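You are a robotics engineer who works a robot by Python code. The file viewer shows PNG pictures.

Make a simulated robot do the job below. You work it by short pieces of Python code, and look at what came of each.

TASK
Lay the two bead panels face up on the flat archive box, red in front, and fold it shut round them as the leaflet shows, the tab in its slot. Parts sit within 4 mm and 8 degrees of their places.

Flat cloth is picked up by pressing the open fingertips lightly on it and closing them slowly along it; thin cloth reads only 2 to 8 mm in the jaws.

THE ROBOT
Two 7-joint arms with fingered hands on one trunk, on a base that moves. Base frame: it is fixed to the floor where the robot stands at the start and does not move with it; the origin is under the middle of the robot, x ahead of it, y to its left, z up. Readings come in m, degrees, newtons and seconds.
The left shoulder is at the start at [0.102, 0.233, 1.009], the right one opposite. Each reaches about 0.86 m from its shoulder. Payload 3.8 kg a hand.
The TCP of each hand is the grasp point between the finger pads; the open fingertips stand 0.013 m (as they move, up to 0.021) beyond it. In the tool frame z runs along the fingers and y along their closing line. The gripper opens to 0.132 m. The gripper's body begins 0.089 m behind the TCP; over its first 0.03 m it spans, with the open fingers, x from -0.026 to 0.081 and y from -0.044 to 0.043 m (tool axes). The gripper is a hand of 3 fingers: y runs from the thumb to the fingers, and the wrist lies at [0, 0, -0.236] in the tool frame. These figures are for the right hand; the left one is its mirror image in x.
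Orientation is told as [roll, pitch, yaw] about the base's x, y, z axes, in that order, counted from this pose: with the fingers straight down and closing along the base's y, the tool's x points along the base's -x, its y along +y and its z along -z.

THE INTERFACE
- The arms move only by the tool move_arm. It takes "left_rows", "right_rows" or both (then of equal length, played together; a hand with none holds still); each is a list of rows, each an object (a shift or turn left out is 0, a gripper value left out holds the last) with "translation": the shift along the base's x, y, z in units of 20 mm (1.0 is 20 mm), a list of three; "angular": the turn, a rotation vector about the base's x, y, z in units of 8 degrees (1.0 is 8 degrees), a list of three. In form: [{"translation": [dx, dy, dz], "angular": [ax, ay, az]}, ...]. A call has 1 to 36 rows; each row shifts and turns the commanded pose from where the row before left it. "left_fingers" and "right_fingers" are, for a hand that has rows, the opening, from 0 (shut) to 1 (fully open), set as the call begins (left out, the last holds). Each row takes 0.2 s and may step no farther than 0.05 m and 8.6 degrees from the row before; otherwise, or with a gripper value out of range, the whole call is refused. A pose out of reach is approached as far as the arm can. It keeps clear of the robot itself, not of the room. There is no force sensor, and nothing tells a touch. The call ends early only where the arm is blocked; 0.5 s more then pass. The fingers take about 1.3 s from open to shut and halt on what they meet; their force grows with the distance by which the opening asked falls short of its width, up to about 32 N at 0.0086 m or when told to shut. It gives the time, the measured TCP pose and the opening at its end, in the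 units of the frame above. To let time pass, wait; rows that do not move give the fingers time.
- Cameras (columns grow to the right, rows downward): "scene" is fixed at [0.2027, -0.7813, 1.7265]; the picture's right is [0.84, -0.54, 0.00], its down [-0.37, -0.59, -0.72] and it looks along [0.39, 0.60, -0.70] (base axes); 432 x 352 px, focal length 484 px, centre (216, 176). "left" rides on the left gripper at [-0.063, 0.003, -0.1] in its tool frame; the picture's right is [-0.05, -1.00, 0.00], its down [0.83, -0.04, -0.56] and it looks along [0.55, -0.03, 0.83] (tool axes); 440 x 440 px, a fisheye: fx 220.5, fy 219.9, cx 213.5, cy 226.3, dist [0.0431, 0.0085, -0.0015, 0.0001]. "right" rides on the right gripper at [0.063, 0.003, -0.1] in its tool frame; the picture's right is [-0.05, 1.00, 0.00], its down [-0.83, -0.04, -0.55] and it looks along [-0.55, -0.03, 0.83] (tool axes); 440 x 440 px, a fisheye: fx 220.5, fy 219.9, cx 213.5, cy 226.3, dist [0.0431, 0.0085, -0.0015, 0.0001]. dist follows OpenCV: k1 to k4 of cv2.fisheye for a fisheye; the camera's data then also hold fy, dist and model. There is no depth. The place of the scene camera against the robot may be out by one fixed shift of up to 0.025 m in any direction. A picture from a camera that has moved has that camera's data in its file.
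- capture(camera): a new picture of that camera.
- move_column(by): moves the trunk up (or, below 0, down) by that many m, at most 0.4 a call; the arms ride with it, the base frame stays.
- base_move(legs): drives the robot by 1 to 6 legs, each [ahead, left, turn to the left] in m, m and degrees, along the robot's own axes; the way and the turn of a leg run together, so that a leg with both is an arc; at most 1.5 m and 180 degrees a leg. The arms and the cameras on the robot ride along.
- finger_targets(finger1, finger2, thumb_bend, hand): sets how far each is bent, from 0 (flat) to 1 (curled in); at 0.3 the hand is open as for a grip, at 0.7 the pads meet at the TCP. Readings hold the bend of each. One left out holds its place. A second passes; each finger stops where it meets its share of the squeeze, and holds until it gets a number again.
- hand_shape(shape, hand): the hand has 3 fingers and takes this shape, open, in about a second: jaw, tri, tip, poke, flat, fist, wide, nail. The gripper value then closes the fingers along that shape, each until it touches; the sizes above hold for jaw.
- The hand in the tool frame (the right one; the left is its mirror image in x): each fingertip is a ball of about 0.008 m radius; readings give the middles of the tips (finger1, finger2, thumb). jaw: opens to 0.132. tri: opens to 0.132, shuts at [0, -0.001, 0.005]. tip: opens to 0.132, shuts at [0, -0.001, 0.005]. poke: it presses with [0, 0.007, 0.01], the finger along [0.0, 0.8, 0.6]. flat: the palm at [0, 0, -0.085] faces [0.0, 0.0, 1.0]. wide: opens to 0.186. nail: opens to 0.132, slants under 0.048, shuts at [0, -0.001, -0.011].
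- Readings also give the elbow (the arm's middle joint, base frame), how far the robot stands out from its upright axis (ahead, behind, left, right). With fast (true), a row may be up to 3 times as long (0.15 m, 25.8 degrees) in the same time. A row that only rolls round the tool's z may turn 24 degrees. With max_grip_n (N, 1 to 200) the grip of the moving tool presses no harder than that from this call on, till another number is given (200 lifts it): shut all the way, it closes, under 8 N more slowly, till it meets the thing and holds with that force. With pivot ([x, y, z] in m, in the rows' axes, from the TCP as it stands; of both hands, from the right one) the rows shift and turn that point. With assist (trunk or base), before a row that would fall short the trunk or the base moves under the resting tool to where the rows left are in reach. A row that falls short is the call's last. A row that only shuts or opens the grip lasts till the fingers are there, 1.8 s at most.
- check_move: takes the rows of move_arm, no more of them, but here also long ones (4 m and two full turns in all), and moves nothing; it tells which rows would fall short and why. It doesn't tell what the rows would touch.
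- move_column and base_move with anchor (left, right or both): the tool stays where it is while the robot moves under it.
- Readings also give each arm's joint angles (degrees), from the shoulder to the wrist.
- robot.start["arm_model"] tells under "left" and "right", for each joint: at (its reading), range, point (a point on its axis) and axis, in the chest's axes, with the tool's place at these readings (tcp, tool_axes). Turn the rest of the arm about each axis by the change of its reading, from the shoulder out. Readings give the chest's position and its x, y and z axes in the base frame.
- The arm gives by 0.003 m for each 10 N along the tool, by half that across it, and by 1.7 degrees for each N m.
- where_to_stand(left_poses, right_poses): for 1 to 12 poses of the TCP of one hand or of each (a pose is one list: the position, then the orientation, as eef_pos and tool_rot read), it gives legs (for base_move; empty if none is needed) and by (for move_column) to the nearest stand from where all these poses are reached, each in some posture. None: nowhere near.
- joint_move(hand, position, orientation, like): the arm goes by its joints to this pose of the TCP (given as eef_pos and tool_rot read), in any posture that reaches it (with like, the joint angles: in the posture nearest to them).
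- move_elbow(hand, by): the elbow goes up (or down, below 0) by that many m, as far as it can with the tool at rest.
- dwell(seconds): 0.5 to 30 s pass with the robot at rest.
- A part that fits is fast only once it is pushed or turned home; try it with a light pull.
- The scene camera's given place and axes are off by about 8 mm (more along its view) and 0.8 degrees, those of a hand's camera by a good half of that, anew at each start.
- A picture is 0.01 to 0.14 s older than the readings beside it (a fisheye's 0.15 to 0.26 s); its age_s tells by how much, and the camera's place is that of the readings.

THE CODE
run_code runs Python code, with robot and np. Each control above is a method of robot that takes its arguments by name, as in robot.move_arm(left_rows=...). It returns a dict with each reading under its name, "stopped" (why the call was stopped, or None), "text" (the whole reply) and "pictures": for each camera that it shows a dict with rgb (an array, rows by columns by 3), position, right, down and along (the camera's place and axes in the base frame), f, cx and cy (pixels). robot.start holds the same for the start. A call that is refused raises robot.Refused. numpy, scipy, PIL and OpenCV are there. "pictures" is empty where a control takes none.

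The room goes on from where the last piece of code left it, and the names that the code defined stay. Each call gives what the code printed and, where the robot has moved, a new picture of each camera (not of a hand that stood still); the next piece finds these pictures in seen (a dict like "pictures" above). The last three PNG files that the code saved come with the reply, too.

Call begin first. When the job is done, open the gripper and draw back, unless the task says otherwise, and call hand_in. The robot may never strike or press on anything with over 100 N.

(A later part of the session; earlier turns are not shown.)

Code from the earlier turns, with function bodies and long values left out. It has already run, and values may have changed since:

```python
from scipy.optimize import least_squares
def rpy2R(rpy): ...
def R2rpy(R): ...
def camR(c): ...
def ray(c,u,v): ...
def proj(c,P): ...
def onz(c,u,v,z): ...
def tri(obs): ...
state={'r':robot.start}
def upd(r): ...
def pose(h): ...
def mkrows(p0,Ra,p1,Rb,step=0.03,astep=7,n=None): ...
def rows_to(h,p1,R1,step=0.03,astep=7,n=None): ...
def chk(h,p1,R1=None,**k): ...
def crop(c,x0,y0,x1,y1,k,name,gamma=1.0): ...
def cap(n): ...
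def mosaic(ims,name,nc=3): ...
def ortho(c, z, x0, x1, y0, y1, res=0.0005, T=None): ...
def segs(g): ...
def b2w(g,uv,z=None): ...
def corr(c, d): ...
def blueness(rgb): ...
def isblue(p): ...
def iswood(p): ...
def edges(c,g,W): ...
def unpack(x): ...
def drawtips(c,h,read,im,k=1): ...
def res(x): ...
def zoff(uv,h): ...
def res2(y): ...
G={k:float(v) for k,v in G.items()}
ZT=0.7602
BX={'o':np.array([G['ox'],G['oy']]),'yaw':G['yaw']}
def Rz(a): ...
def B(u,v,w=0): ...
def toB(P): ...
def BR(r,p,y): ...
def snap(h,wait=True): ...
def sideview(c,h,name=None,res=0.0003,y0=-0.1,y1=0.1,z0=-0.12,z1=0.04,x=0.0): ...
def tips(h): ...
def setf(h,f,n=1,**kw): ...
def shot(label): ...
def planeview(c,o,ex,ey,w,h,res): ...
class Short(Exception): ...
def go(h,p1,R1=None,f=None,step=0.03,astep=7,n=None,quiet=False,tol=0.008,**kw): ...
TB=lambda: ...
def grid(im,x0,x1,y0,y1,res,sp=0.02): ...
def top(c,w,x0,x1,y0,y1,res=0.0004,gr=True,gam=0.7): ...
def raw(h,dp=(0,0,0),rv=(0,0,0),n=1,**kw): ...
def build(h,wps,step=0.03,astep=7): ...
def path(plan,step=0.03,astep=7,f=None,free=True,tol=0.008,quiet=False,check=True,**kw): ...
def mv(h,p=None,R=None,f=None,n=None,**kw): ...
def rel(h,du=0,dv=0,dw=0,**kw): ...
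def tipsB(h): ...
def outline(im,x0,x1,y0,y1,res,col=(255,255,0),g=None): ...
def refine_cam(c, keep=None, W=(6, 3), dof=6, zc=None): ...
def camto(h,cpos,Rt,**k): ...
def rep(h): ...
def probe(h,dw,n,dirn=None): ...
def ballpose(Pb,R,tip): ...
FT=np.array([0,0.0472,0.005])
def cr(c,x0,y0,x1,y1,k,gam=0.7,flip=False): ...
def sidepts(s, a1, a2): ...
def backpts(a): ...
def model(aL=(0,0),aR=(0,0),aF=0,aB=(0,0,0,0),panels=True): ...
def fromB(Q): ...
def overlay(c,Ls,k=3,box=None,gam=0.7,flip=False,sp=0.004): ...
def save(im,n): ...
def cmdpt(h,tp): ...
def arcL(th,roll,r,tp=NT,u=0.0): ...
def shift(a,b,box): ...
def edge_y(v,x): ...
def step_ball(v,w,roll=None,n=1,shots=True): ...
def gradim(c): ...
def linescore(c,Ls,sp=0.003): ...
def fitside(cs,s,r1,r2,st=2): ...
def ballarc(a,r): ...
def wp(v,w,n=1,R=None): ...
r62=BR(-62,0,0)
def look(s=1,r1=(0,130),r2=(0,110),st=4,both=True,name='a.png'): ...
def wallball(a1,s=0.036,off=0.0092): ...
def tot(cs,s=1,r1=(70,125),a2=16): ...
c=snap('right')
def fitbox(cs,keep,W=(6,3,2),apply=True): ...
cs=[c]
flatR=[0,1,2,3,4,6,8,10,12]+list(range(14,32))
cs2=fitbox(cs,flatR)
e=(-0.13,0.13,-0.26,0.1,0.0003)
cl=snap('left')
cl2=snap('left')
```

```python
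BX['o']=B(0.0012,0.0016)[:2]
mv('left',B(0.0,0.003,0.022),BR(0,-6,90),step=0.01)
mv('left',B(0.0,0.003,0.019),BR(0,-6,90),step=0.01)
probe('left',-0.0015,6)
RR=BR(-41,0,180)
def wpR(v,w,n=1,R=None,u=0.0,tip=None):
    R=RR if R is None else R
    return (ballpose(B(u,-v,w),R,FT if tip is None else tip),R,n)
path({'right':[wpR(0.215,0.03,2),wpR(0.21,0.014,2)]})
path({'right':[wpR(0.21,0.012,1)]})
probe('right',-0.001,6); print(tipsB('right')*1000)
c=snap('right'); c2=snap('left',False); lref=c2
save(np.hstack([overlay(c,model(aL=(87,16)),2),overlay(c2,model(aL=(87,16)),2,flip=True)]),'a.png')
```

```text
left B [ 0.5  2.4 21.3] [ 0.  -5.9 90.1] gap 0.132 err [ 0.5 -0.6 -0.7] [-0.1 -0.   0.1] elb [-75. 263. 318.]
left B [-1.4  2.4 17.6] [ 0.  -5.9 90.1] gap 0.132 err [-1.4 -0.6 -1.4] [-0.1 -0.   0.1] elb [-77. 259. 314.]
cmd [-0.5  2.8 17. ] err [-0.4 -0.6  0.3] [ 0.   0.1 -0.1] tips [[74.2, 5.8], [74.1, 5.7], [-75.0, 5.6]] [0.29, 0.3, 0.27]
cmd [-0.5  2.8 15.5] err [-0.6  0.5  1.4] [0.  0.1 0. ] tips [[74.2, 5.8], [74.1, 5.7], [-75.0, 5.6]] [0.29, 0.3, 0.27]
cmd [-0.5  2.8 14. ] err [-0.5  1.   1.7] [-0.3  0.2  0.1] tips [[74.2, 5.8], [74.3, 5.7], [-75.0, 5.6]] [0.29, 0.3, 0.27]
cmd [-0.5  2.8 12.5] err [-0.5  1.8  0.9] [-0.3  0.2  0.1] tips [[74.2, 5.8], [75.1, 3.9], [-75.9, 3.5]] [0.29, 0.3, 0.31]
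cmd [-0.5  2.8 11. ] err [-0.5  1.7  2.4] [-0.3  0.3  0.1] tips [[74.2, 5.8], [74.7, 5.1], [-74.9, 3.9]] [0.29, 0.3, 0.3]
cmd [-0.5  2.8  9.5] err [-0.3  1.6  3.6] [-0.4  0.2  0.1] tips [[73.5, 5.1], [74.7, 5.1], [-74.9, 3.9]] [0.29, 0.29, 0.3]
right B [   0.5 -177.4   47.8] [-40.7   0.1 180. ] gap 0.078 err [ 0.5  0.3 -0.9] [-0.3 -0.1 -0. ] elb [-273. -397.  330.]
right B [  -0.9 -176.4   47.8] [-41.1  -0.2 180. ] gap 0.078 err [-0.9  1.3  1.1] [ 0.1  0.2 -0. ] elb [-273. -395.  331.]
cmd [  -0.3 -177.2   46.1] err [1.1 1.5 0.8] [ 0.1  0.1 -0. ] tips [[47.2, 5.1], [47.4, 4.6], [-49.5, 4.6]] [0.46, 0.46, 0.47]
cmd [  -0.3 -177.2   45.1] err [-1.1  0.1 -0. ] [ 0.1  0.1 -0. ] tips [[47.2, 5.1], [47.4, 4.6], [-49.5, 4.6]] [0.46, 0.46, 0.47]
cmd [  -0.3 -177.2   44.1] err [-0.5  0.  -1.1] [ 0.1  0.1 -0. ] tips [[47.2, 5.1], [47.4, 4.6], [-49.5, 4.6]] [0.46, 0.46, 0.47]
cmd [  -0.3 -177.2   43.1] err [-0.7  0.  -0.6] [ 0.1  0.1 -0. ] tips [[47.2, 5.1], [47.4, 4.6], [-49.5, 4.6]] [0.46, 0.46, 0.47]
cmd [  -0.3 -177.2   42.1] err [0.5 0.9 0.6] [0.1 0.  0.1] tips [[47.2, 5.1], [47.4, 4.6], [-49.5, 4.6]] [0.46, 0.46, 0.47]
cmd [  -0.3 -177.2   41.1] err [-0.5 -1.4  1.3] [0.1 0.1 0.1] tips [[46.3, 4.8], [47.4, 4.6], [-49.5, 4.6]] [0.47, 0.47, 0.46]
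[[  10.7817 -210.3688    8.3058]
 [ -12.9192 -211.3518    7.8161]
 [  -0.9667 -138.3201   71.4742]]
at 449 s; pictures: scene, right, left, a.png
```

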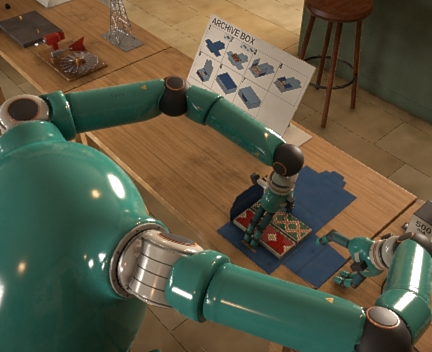

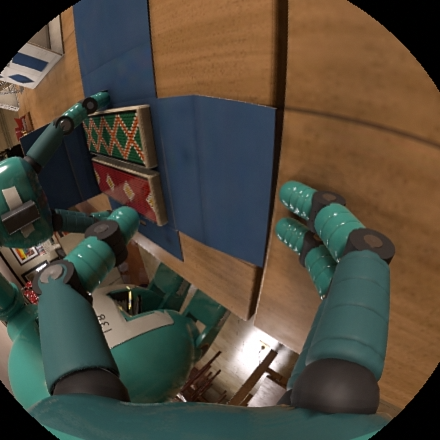

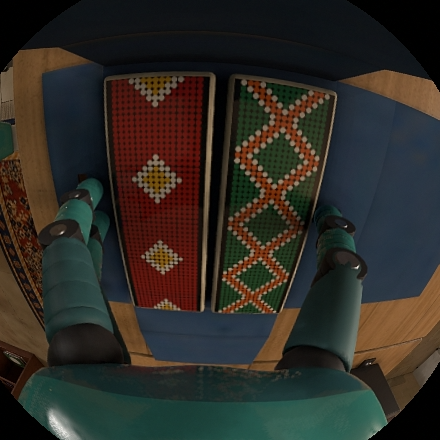

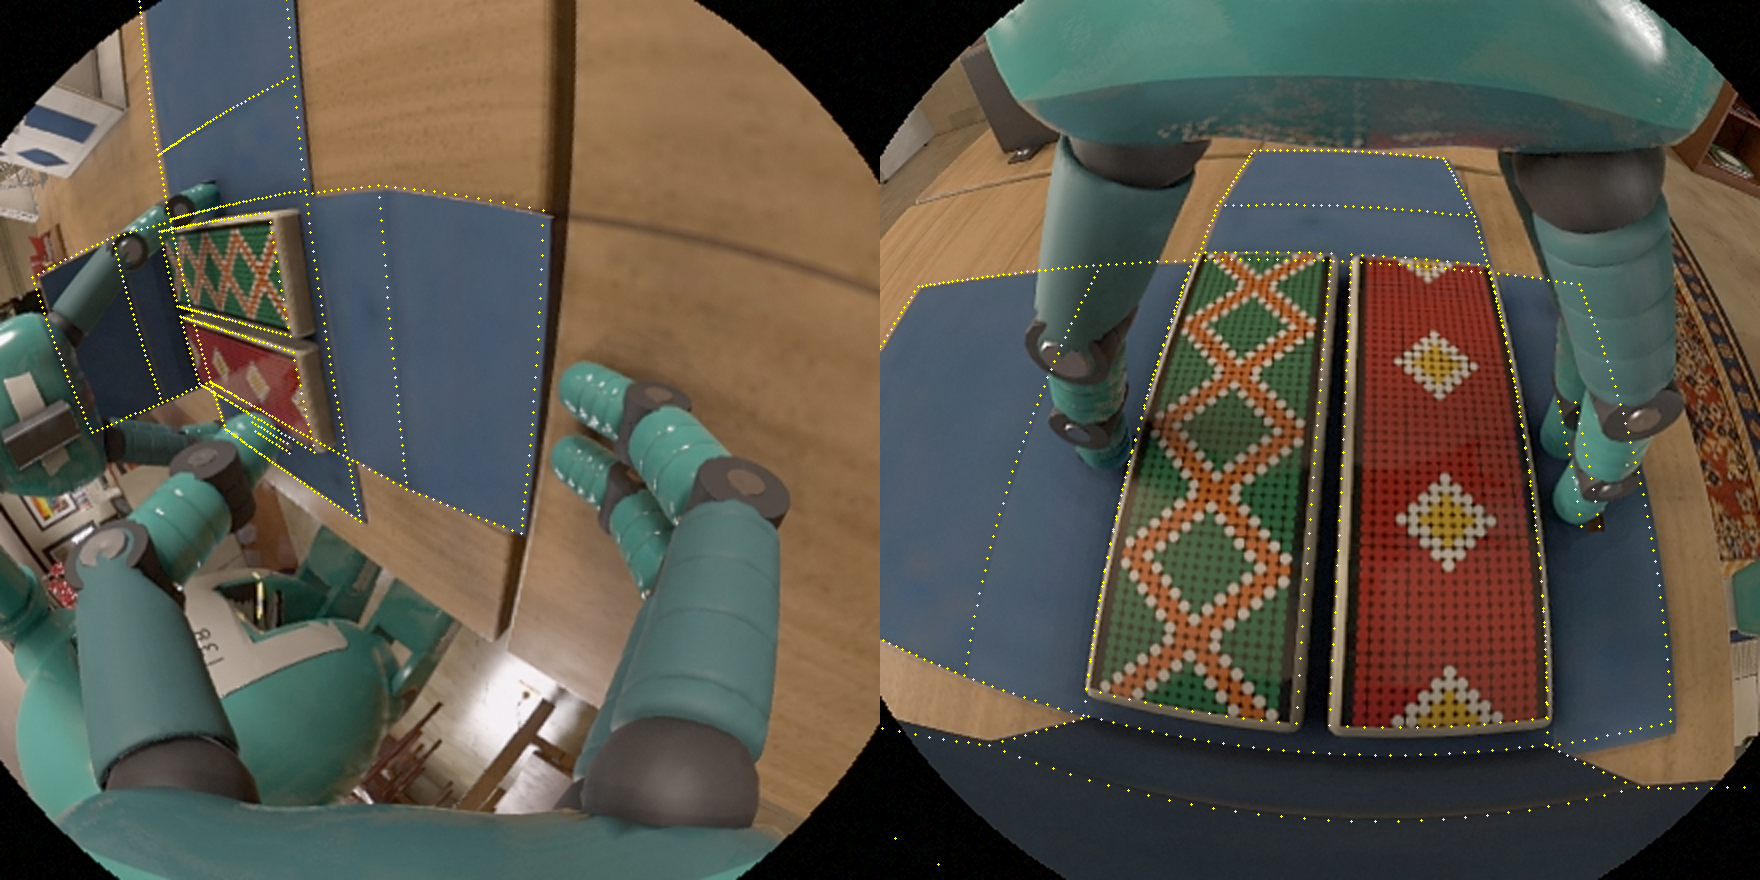

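```python
prevc=c; A_=[]
for v in (0.203,0.201,0.199,0.197,0.195):
    path({'right':[wpR(v,0.0062)]},free=False,quiet=True)
    c=snap('right')
    print(v,'ball',(tipsB('right')[:2].mean(0)*1000).round(1),'fy',tips('right')[:2,1]*1000,'card',shift(prevc,c,(180,80,260,115)).round(2),'table',shift(prevc,c,(300,60,380,140)).round(2),'fingers',shift(prevc,c,(290,185,340,250)).round(2))
    prevc=c; A_.append(cr(c,230,90,350,280,3))
mosaic(A_,'a.png',5)
```

```text
0.203 ball [   0.8 -205.3    7.6] fy [48.1 47.7] card [6.14 2.5 ] table [9.33 4.57] fingers [2.77 0.17]
0.201 ball [   0.6 -202.3    7.3] fy [47.9 47.7] card [ 2.93 -0.12] table [4.33 0.83] fingers [-0.85 -0.4 ]
0.199 ball [   0.5 -202.     7.2] fy [47.3 47.7] card [2.01 0.49] table [4.32 1.44] fingers [-0.58  0.15]
0.197 ball [   1.8 -198.3    7.3] fy [48.1 47.2] card [ 2.94 -0.55] table [4.27 0.35] fingers [2.58 0.76]
0.195 ball [   0.  -197.6    7.8] fy [48.1 47.1] card [ 1.41 -0.22] table [ 2.62 -0.18] fingers [-1.52 -0.54]
at 454 s; pictures: scene, right, a.png
```

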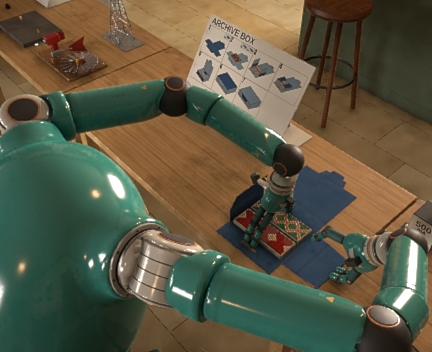

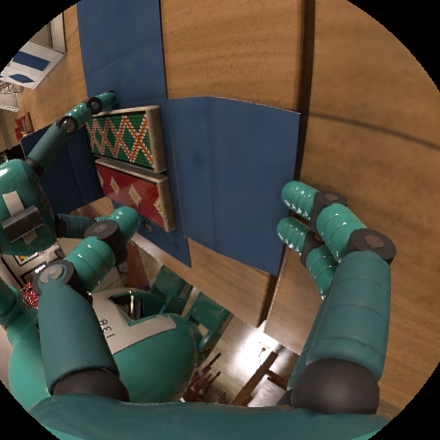

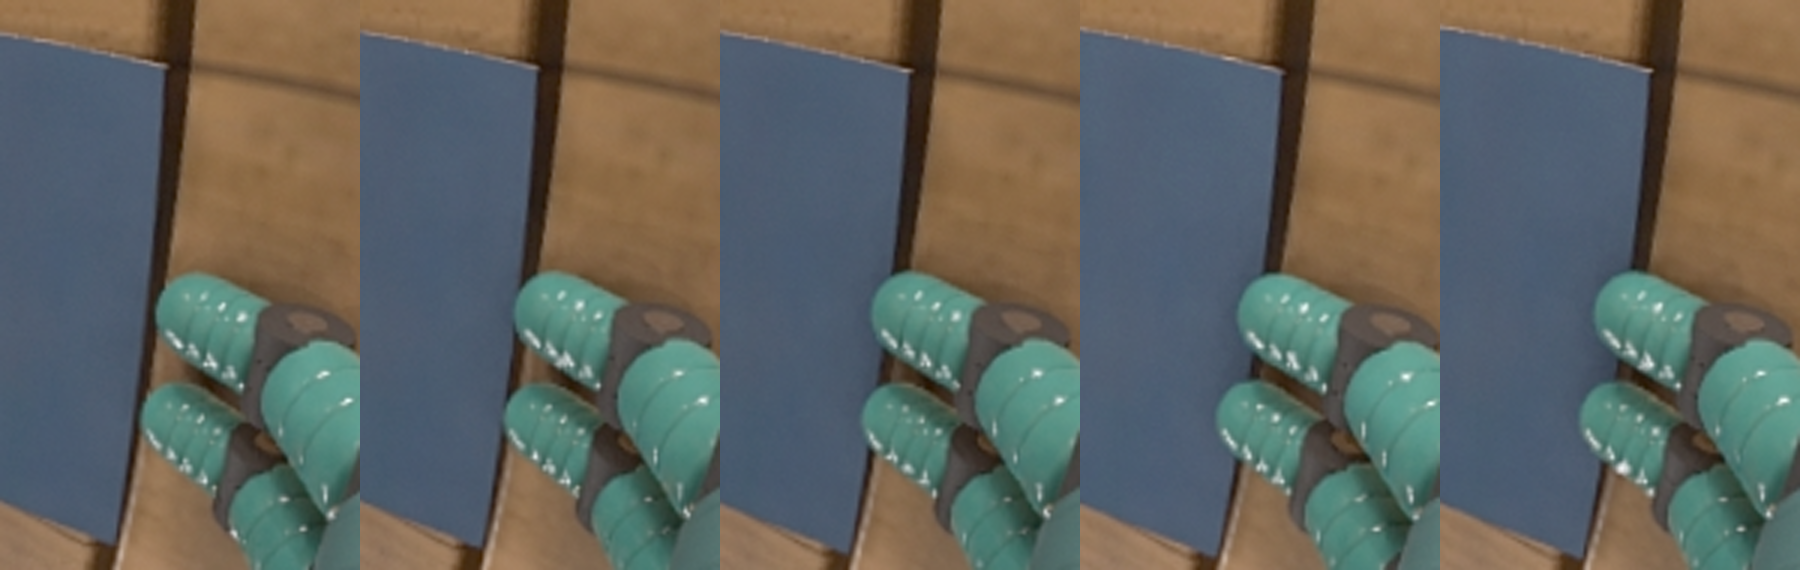

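```python
def baR(a,r): v,w=ballarc(a,r); return (v+0.0008,w)
path({'right':[wpR(0.194,0.0062)]+[wpR(*baR(a,r)) for a,r in [(0,0.0570),(3,0.0566),(7,0.0565),(12,0.0565),(18,0.0566),(25,0.0568),(32,0.057),(40,0.0572)]]},free=False)
def lookR(r1=(0,130),r2=(0,110),st=4,name='a.png',wait=True):
    c=snap('right',wait); c2=snap('left',False)
    a=fitside([c,c2],-1,r1,r2,st); print('fit',a,'corner',shift(lref,c2,(325,60,400,100)).round(2),'panel',shift(lref,c2,(120,140,190,220)).round(2))
    M=model(aL=(87,16),aR=a)
    save(np.hstack([overlay(c,M,2),overlay(c2,M,2,flip=True)]),name); return c,c2,a
c,c2,a=lookR((0,24),(0,60),wait=False); print(tips('right'))
```

```text
right B [  -0.9 -150.8   80.1] [-40.4   0.2 180. ] gap 0.0805 err [-0.9 -2.2 -0. ] [-0.6 -0.2 -0. ] elb [-273. -396.  349.]
fit (9.0, 14.5) corner [-0.5  -2.77] panel [ 0.19 -1.54]
[[ 0.0114  0.0431  0.0052]
 [-0.0119  0.0521  0.0038]
 [-0.0002 -0.0495  0.0046]]
at 457 s; pictures: scene, right, a.png
```

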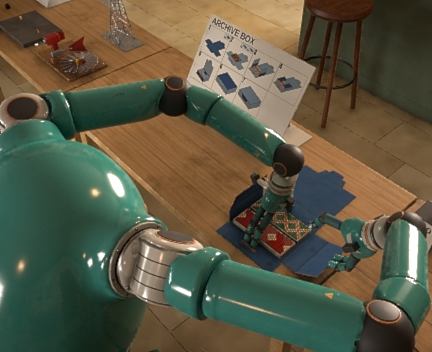

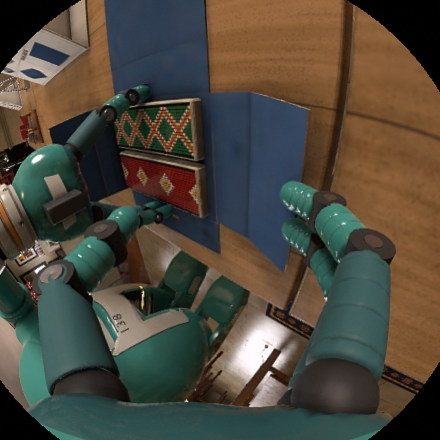

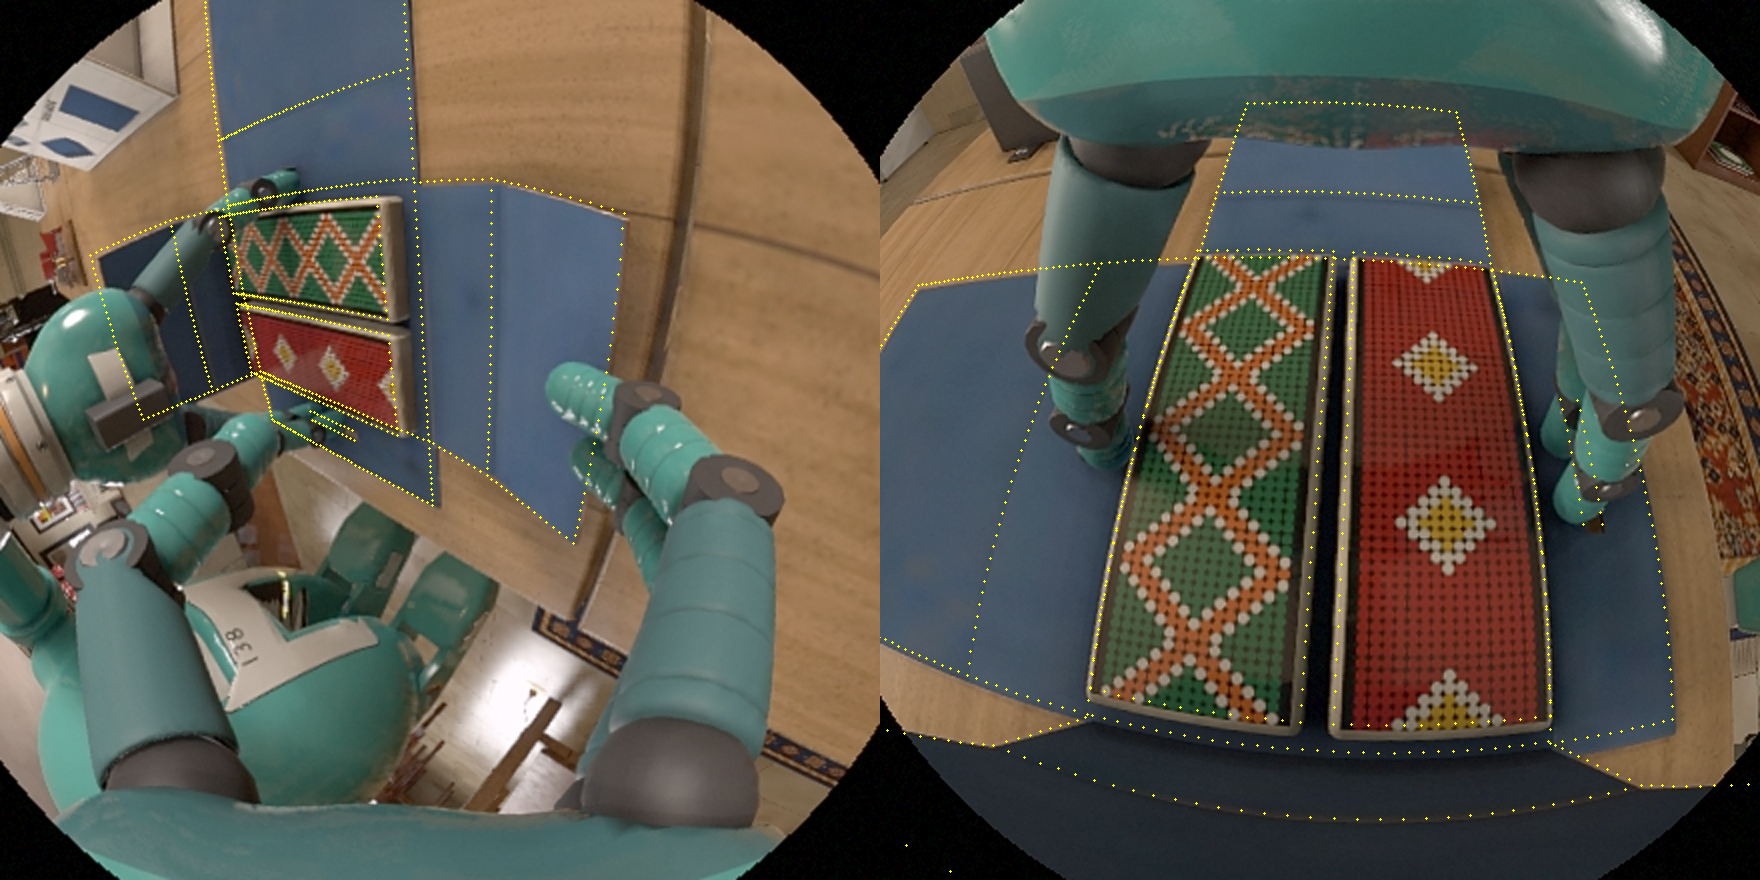

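```python
path({'right':[wpR(*baR(a,r)) for a,r in [(44,0.0565),(48,0.056),(52,0.056)]]},free=False)
c,c2,a=lookR((0,24),(0,60),wait=False); print(tips('right'))
```

```text
right B [   1.6 -138.    87.7] [ -41.3    0.3 -179.9] gap 0.0782 err [1.6 1.3 0.2] [ 0.3 -0.3  0.1] elb [-270. -396.  348.]
fit (1.0, 8.5) corner [-0.77 -2.74] panel [-0.3  -1.43]
[[ 0.0117  0.0472  0.0052]
 [-0.0115  0.0473  0.0058]
 [-0.0002 -0.0495  0.0046]]
at 459 s; pictures: scene, right, a.png
```

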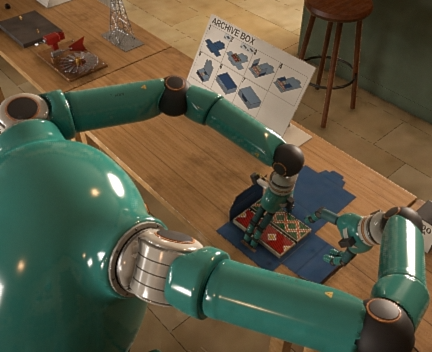

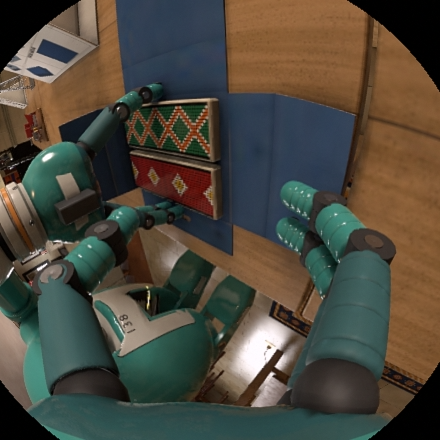

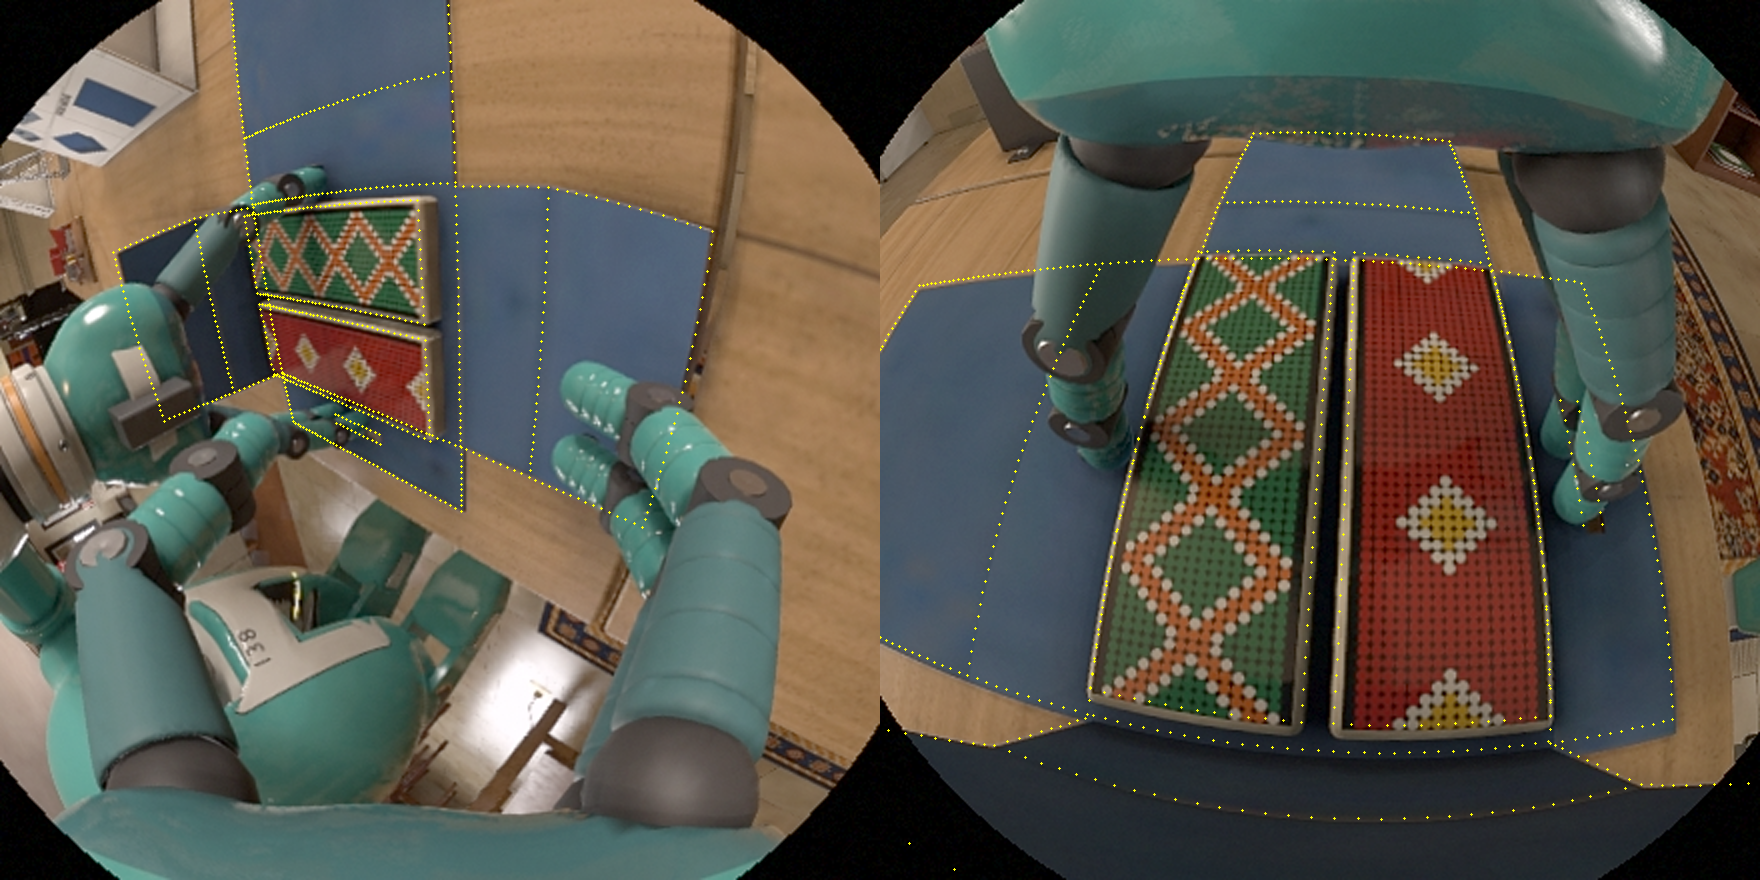

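```python
R48=BR(-48,0,180)
path({'right':[wpR(0.215,0.05,3),wpR(0.212,0.02,2,R48),wpR(0.208,0.0088,2,R48)]})
path({'right':[wpR(0.198,0.0086,3,R48)]},free=False)
def eb(a,r): return (0.1315+r*np.cos(np.radians(a))+0.008,0.0008+r*np.sin(np.radians(a))-0.0015)
path({'right':[wpR(*eb(a,r),1,R48) for a,r in [(11,0.0585),(15,0.058),(20,0.0575),(26,0.057),(32,0.056),(38,0.055),(44,0.054)]]},free=False)
c,c2,a=lookR((0,30),(0,60),wait=False); print(tips('right'))
```

```text
right B [  -1.5 -179.5   45.5] [-48.1   0.1 180. ] gap 0.0782 err [-1.5  0.6 -1.7] [ 0.1 -0.1 -0. ] elb [-273. -393.  321.]
right B [   1.3 -170.8   47.4] [-48.1   0.1 180. ] gap 0.0782 err [ 1.3 -0.7  0.4] [ 0.1 -0.1 -0. ] elb [-270. -395.  322.]
right B [   0.6 -151.    74.3] [-48.    0.1 179.9] gap 0.0803 err [ 0.6 -0.5 -0.9] [-0.  -0.1 -0.1] elb [-270. -395.  329.]
fit (14.0, 20.5) corner [-0.7  -3.18] panel [-0.25 -1.71]
[[ 0.0118  0.0483  0.0057]
 [-0.0121  0.0489  0.0047]
 [-0.0002 -0.0495  0.0046]]
at 463 s; pictures: scene, right, a.png
```

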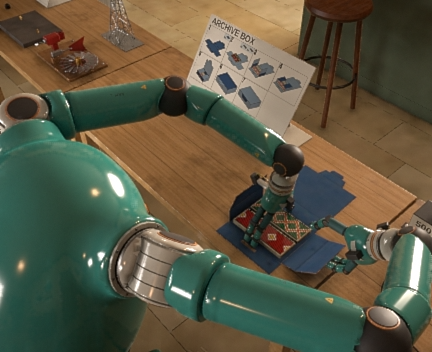

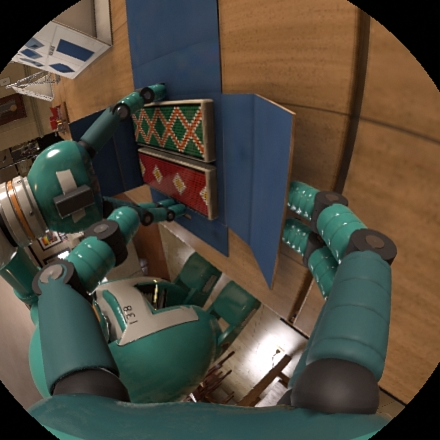

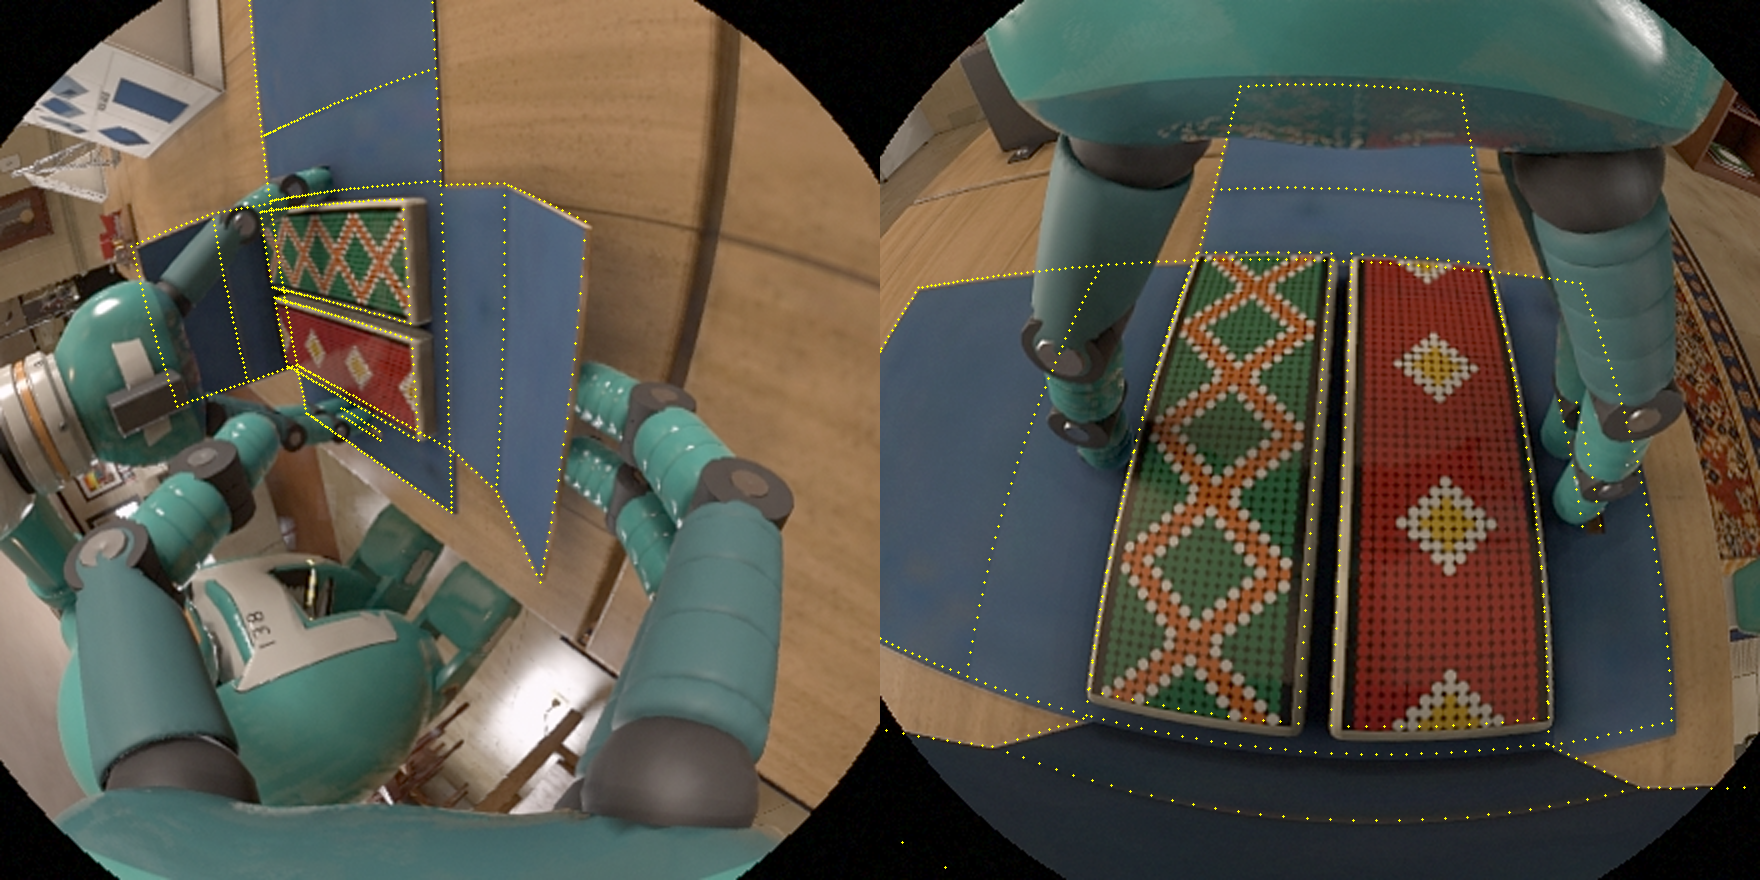

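```python
R58=BR(-58,0,180); R62=BR(-62,0,180); R70=BR(-70,0,180); R78=BR(-78,0,180)
path({'right':[wpR(0.168,0.032,2,R58),wpR(0.156,0.032,2,R62),wpR(0.142,0.034,2,R62),wpR(0.13,0.033,2,R62),wpR(*wallball(55,0.038),2,R62),wpR(*wallball(62),2,R70),wpR(*wallball(72),2,R78)]},free=False)
c,c2,a=lookR((40,90),(0,40),st=3,name='a.png')
path({'right':[wpR(*wallball(a),1,R78) for a in (80,88,95,102,108)]},free=False)
c,c2,a=lookR((80,120),(0,30),st=3,name='b.png')
```

```text
right B [   2.3 -103.8   79.3] [-77.8   0.1 180. ] gap 0.0807 err [ 2.3 -0.3 -0.3] [-0.2 -0.1 -0. ] elb [-284. -384.  219.]
fit (63.5, 9.0) corner [-0.65 -4.19] panel [-0.14 -2.61]
right B [  1.  -81.7  85.5] [ -77.8    0.1 -179.9] gap 0.0778 err [ 1.  -0.5  0.2] [-0.2 -0.1  0.1] elb [-288. -378.  190.]
fit (107.0, 12.5) corner [-1.34 -4.4 ] panel [-0.49 -2.79]
at 469 s; pictures: scene, right, a.png, b.png
```

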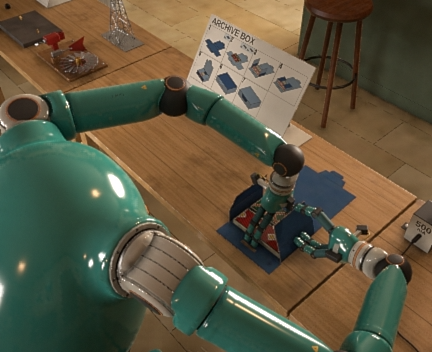

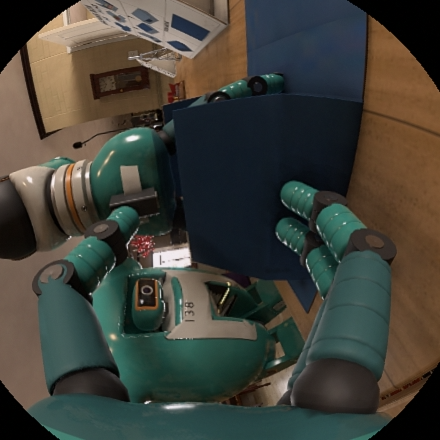

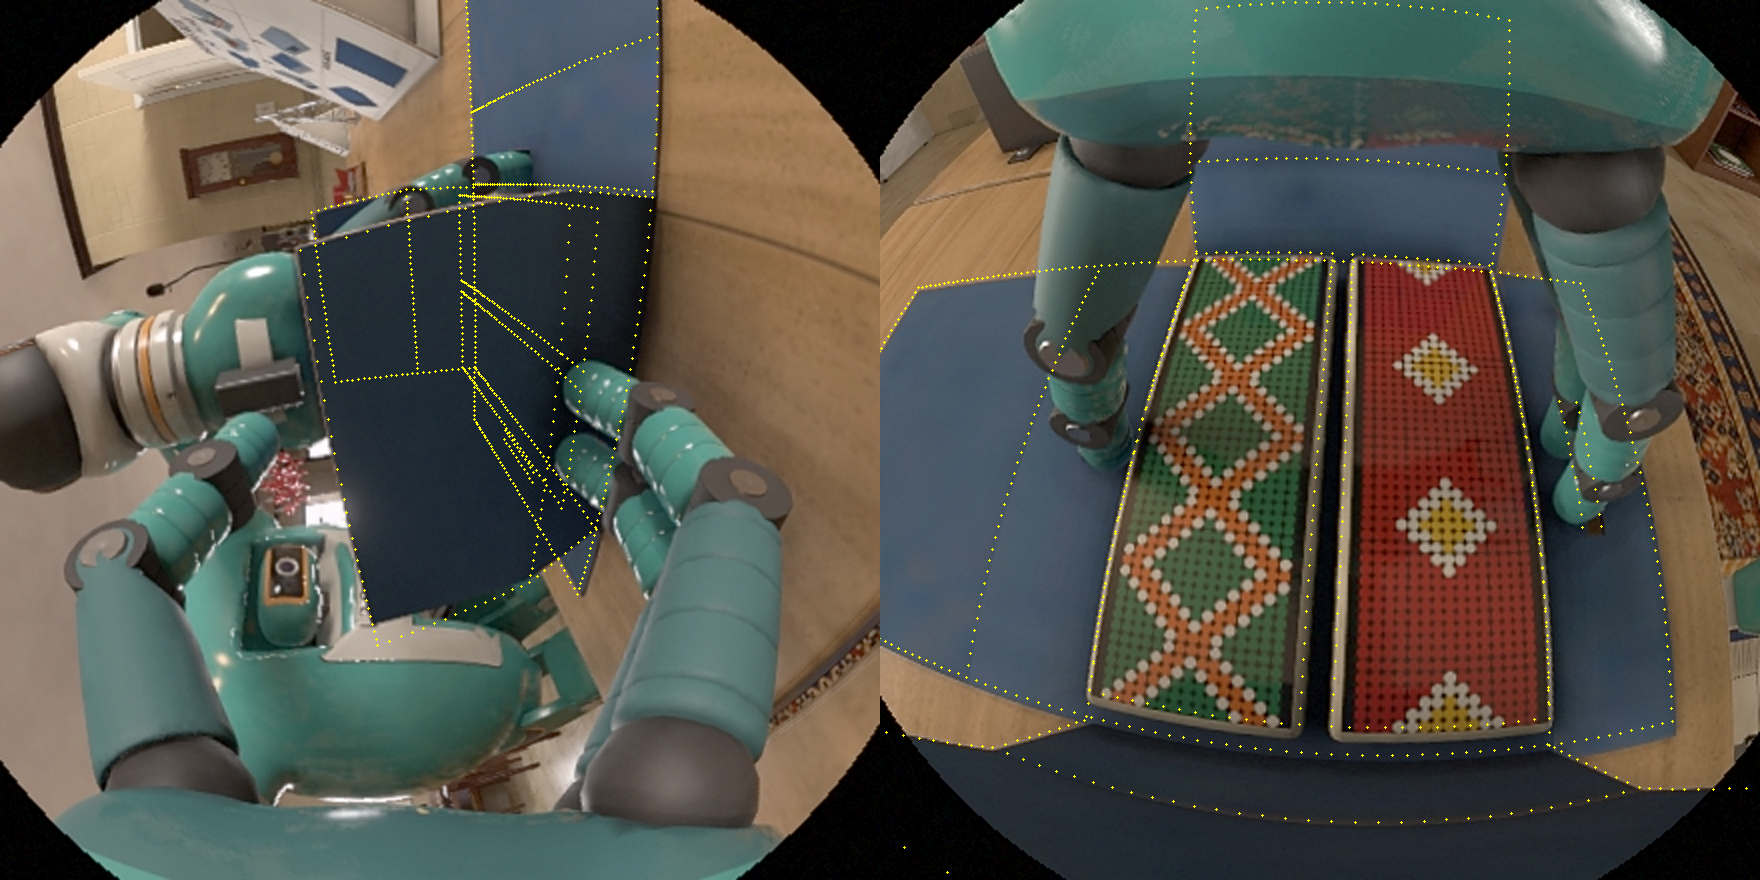

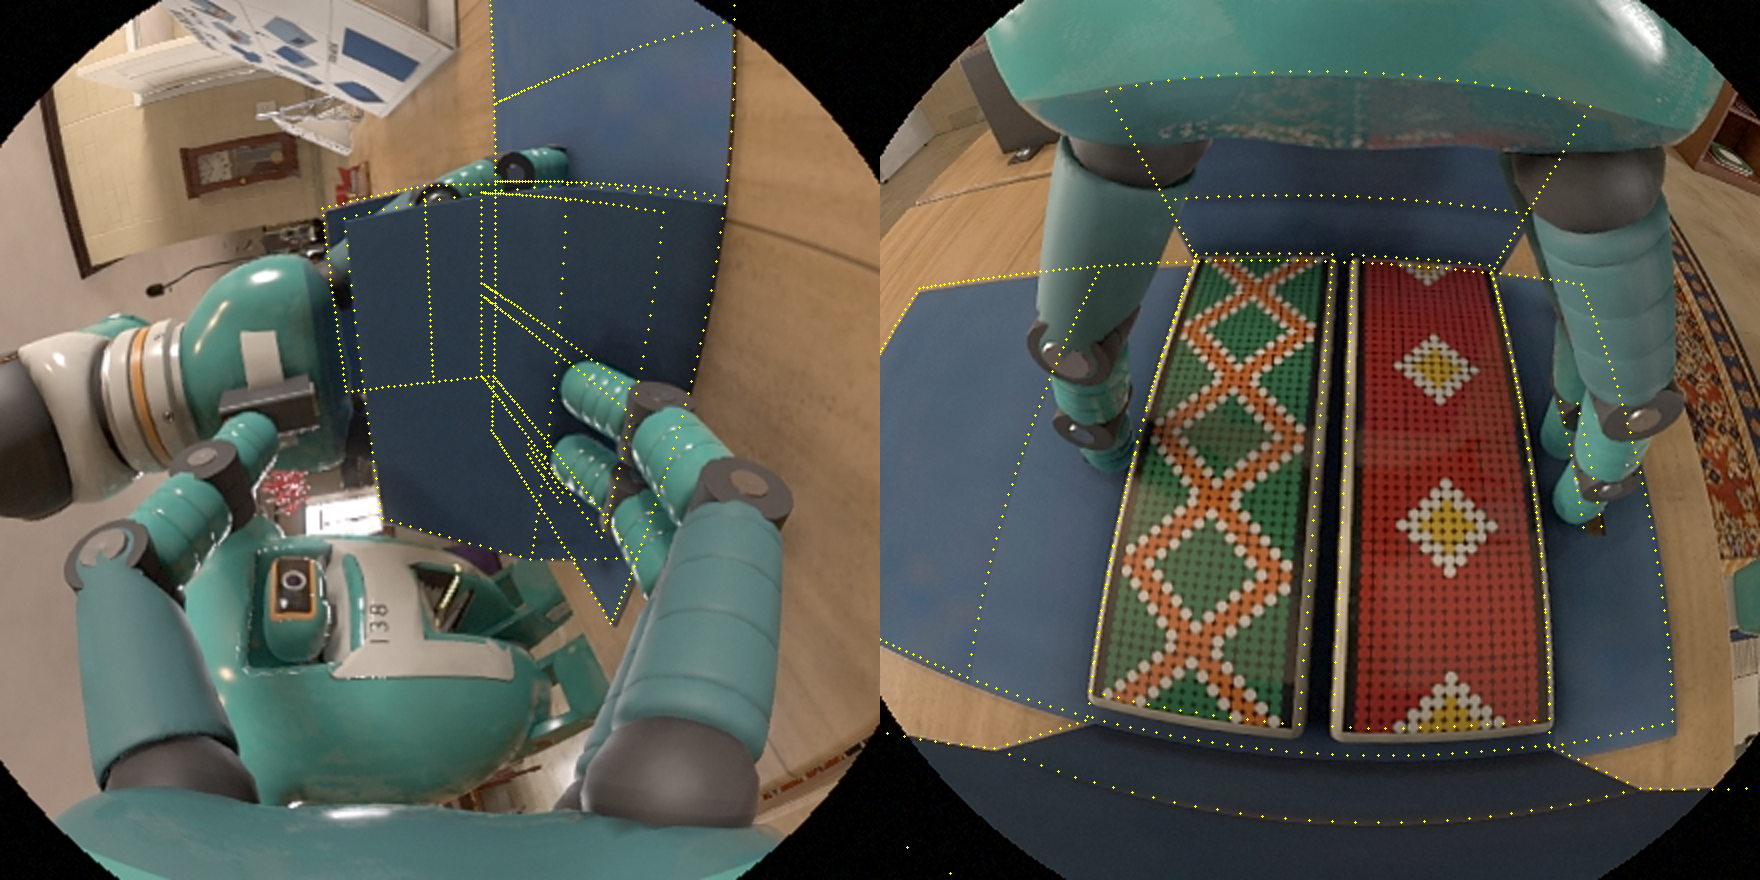

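```python
path({'right':[wpR(*wallball(a),1,R78) for a in (111,114)]},free=False)
upd(robot.dwell(seconds=20))
c,c2,a=lookR((98,122),(4,20),st=2,name='a.png')
path({'right':[wpR(*wallball(a),1,R78) for a in (105,95,85,75,65)]},free=False)
c,c2,a=lookR((70,110),(4,20),st=2,name='b.png')
```

```text
right B [  0.1 -78.7  85.4] [-77.8   0.2 180. ] gap 0.0813 err [ 0.1 -1.4  0.6] [-0.2 -0.2 -0. ] elb [-289. -373.  178.]
fit (117.5, 9.5) corner [-0.25 -4.8 ] panel [ 0.19 -3.08]
right B [  -0.5 -107.5   77.5] [-78.   0. 180.] gap 0.0805 err [-0.5 -0.4  0.6] [ 0. -0. -0.] elb [-295. -369.  171.]
fit (89.0, 15.5) corner [-1.37 -4.98] panel [-0.63 -3.19]
at 493 s; pictures: scene, right, a.png, b.png
```

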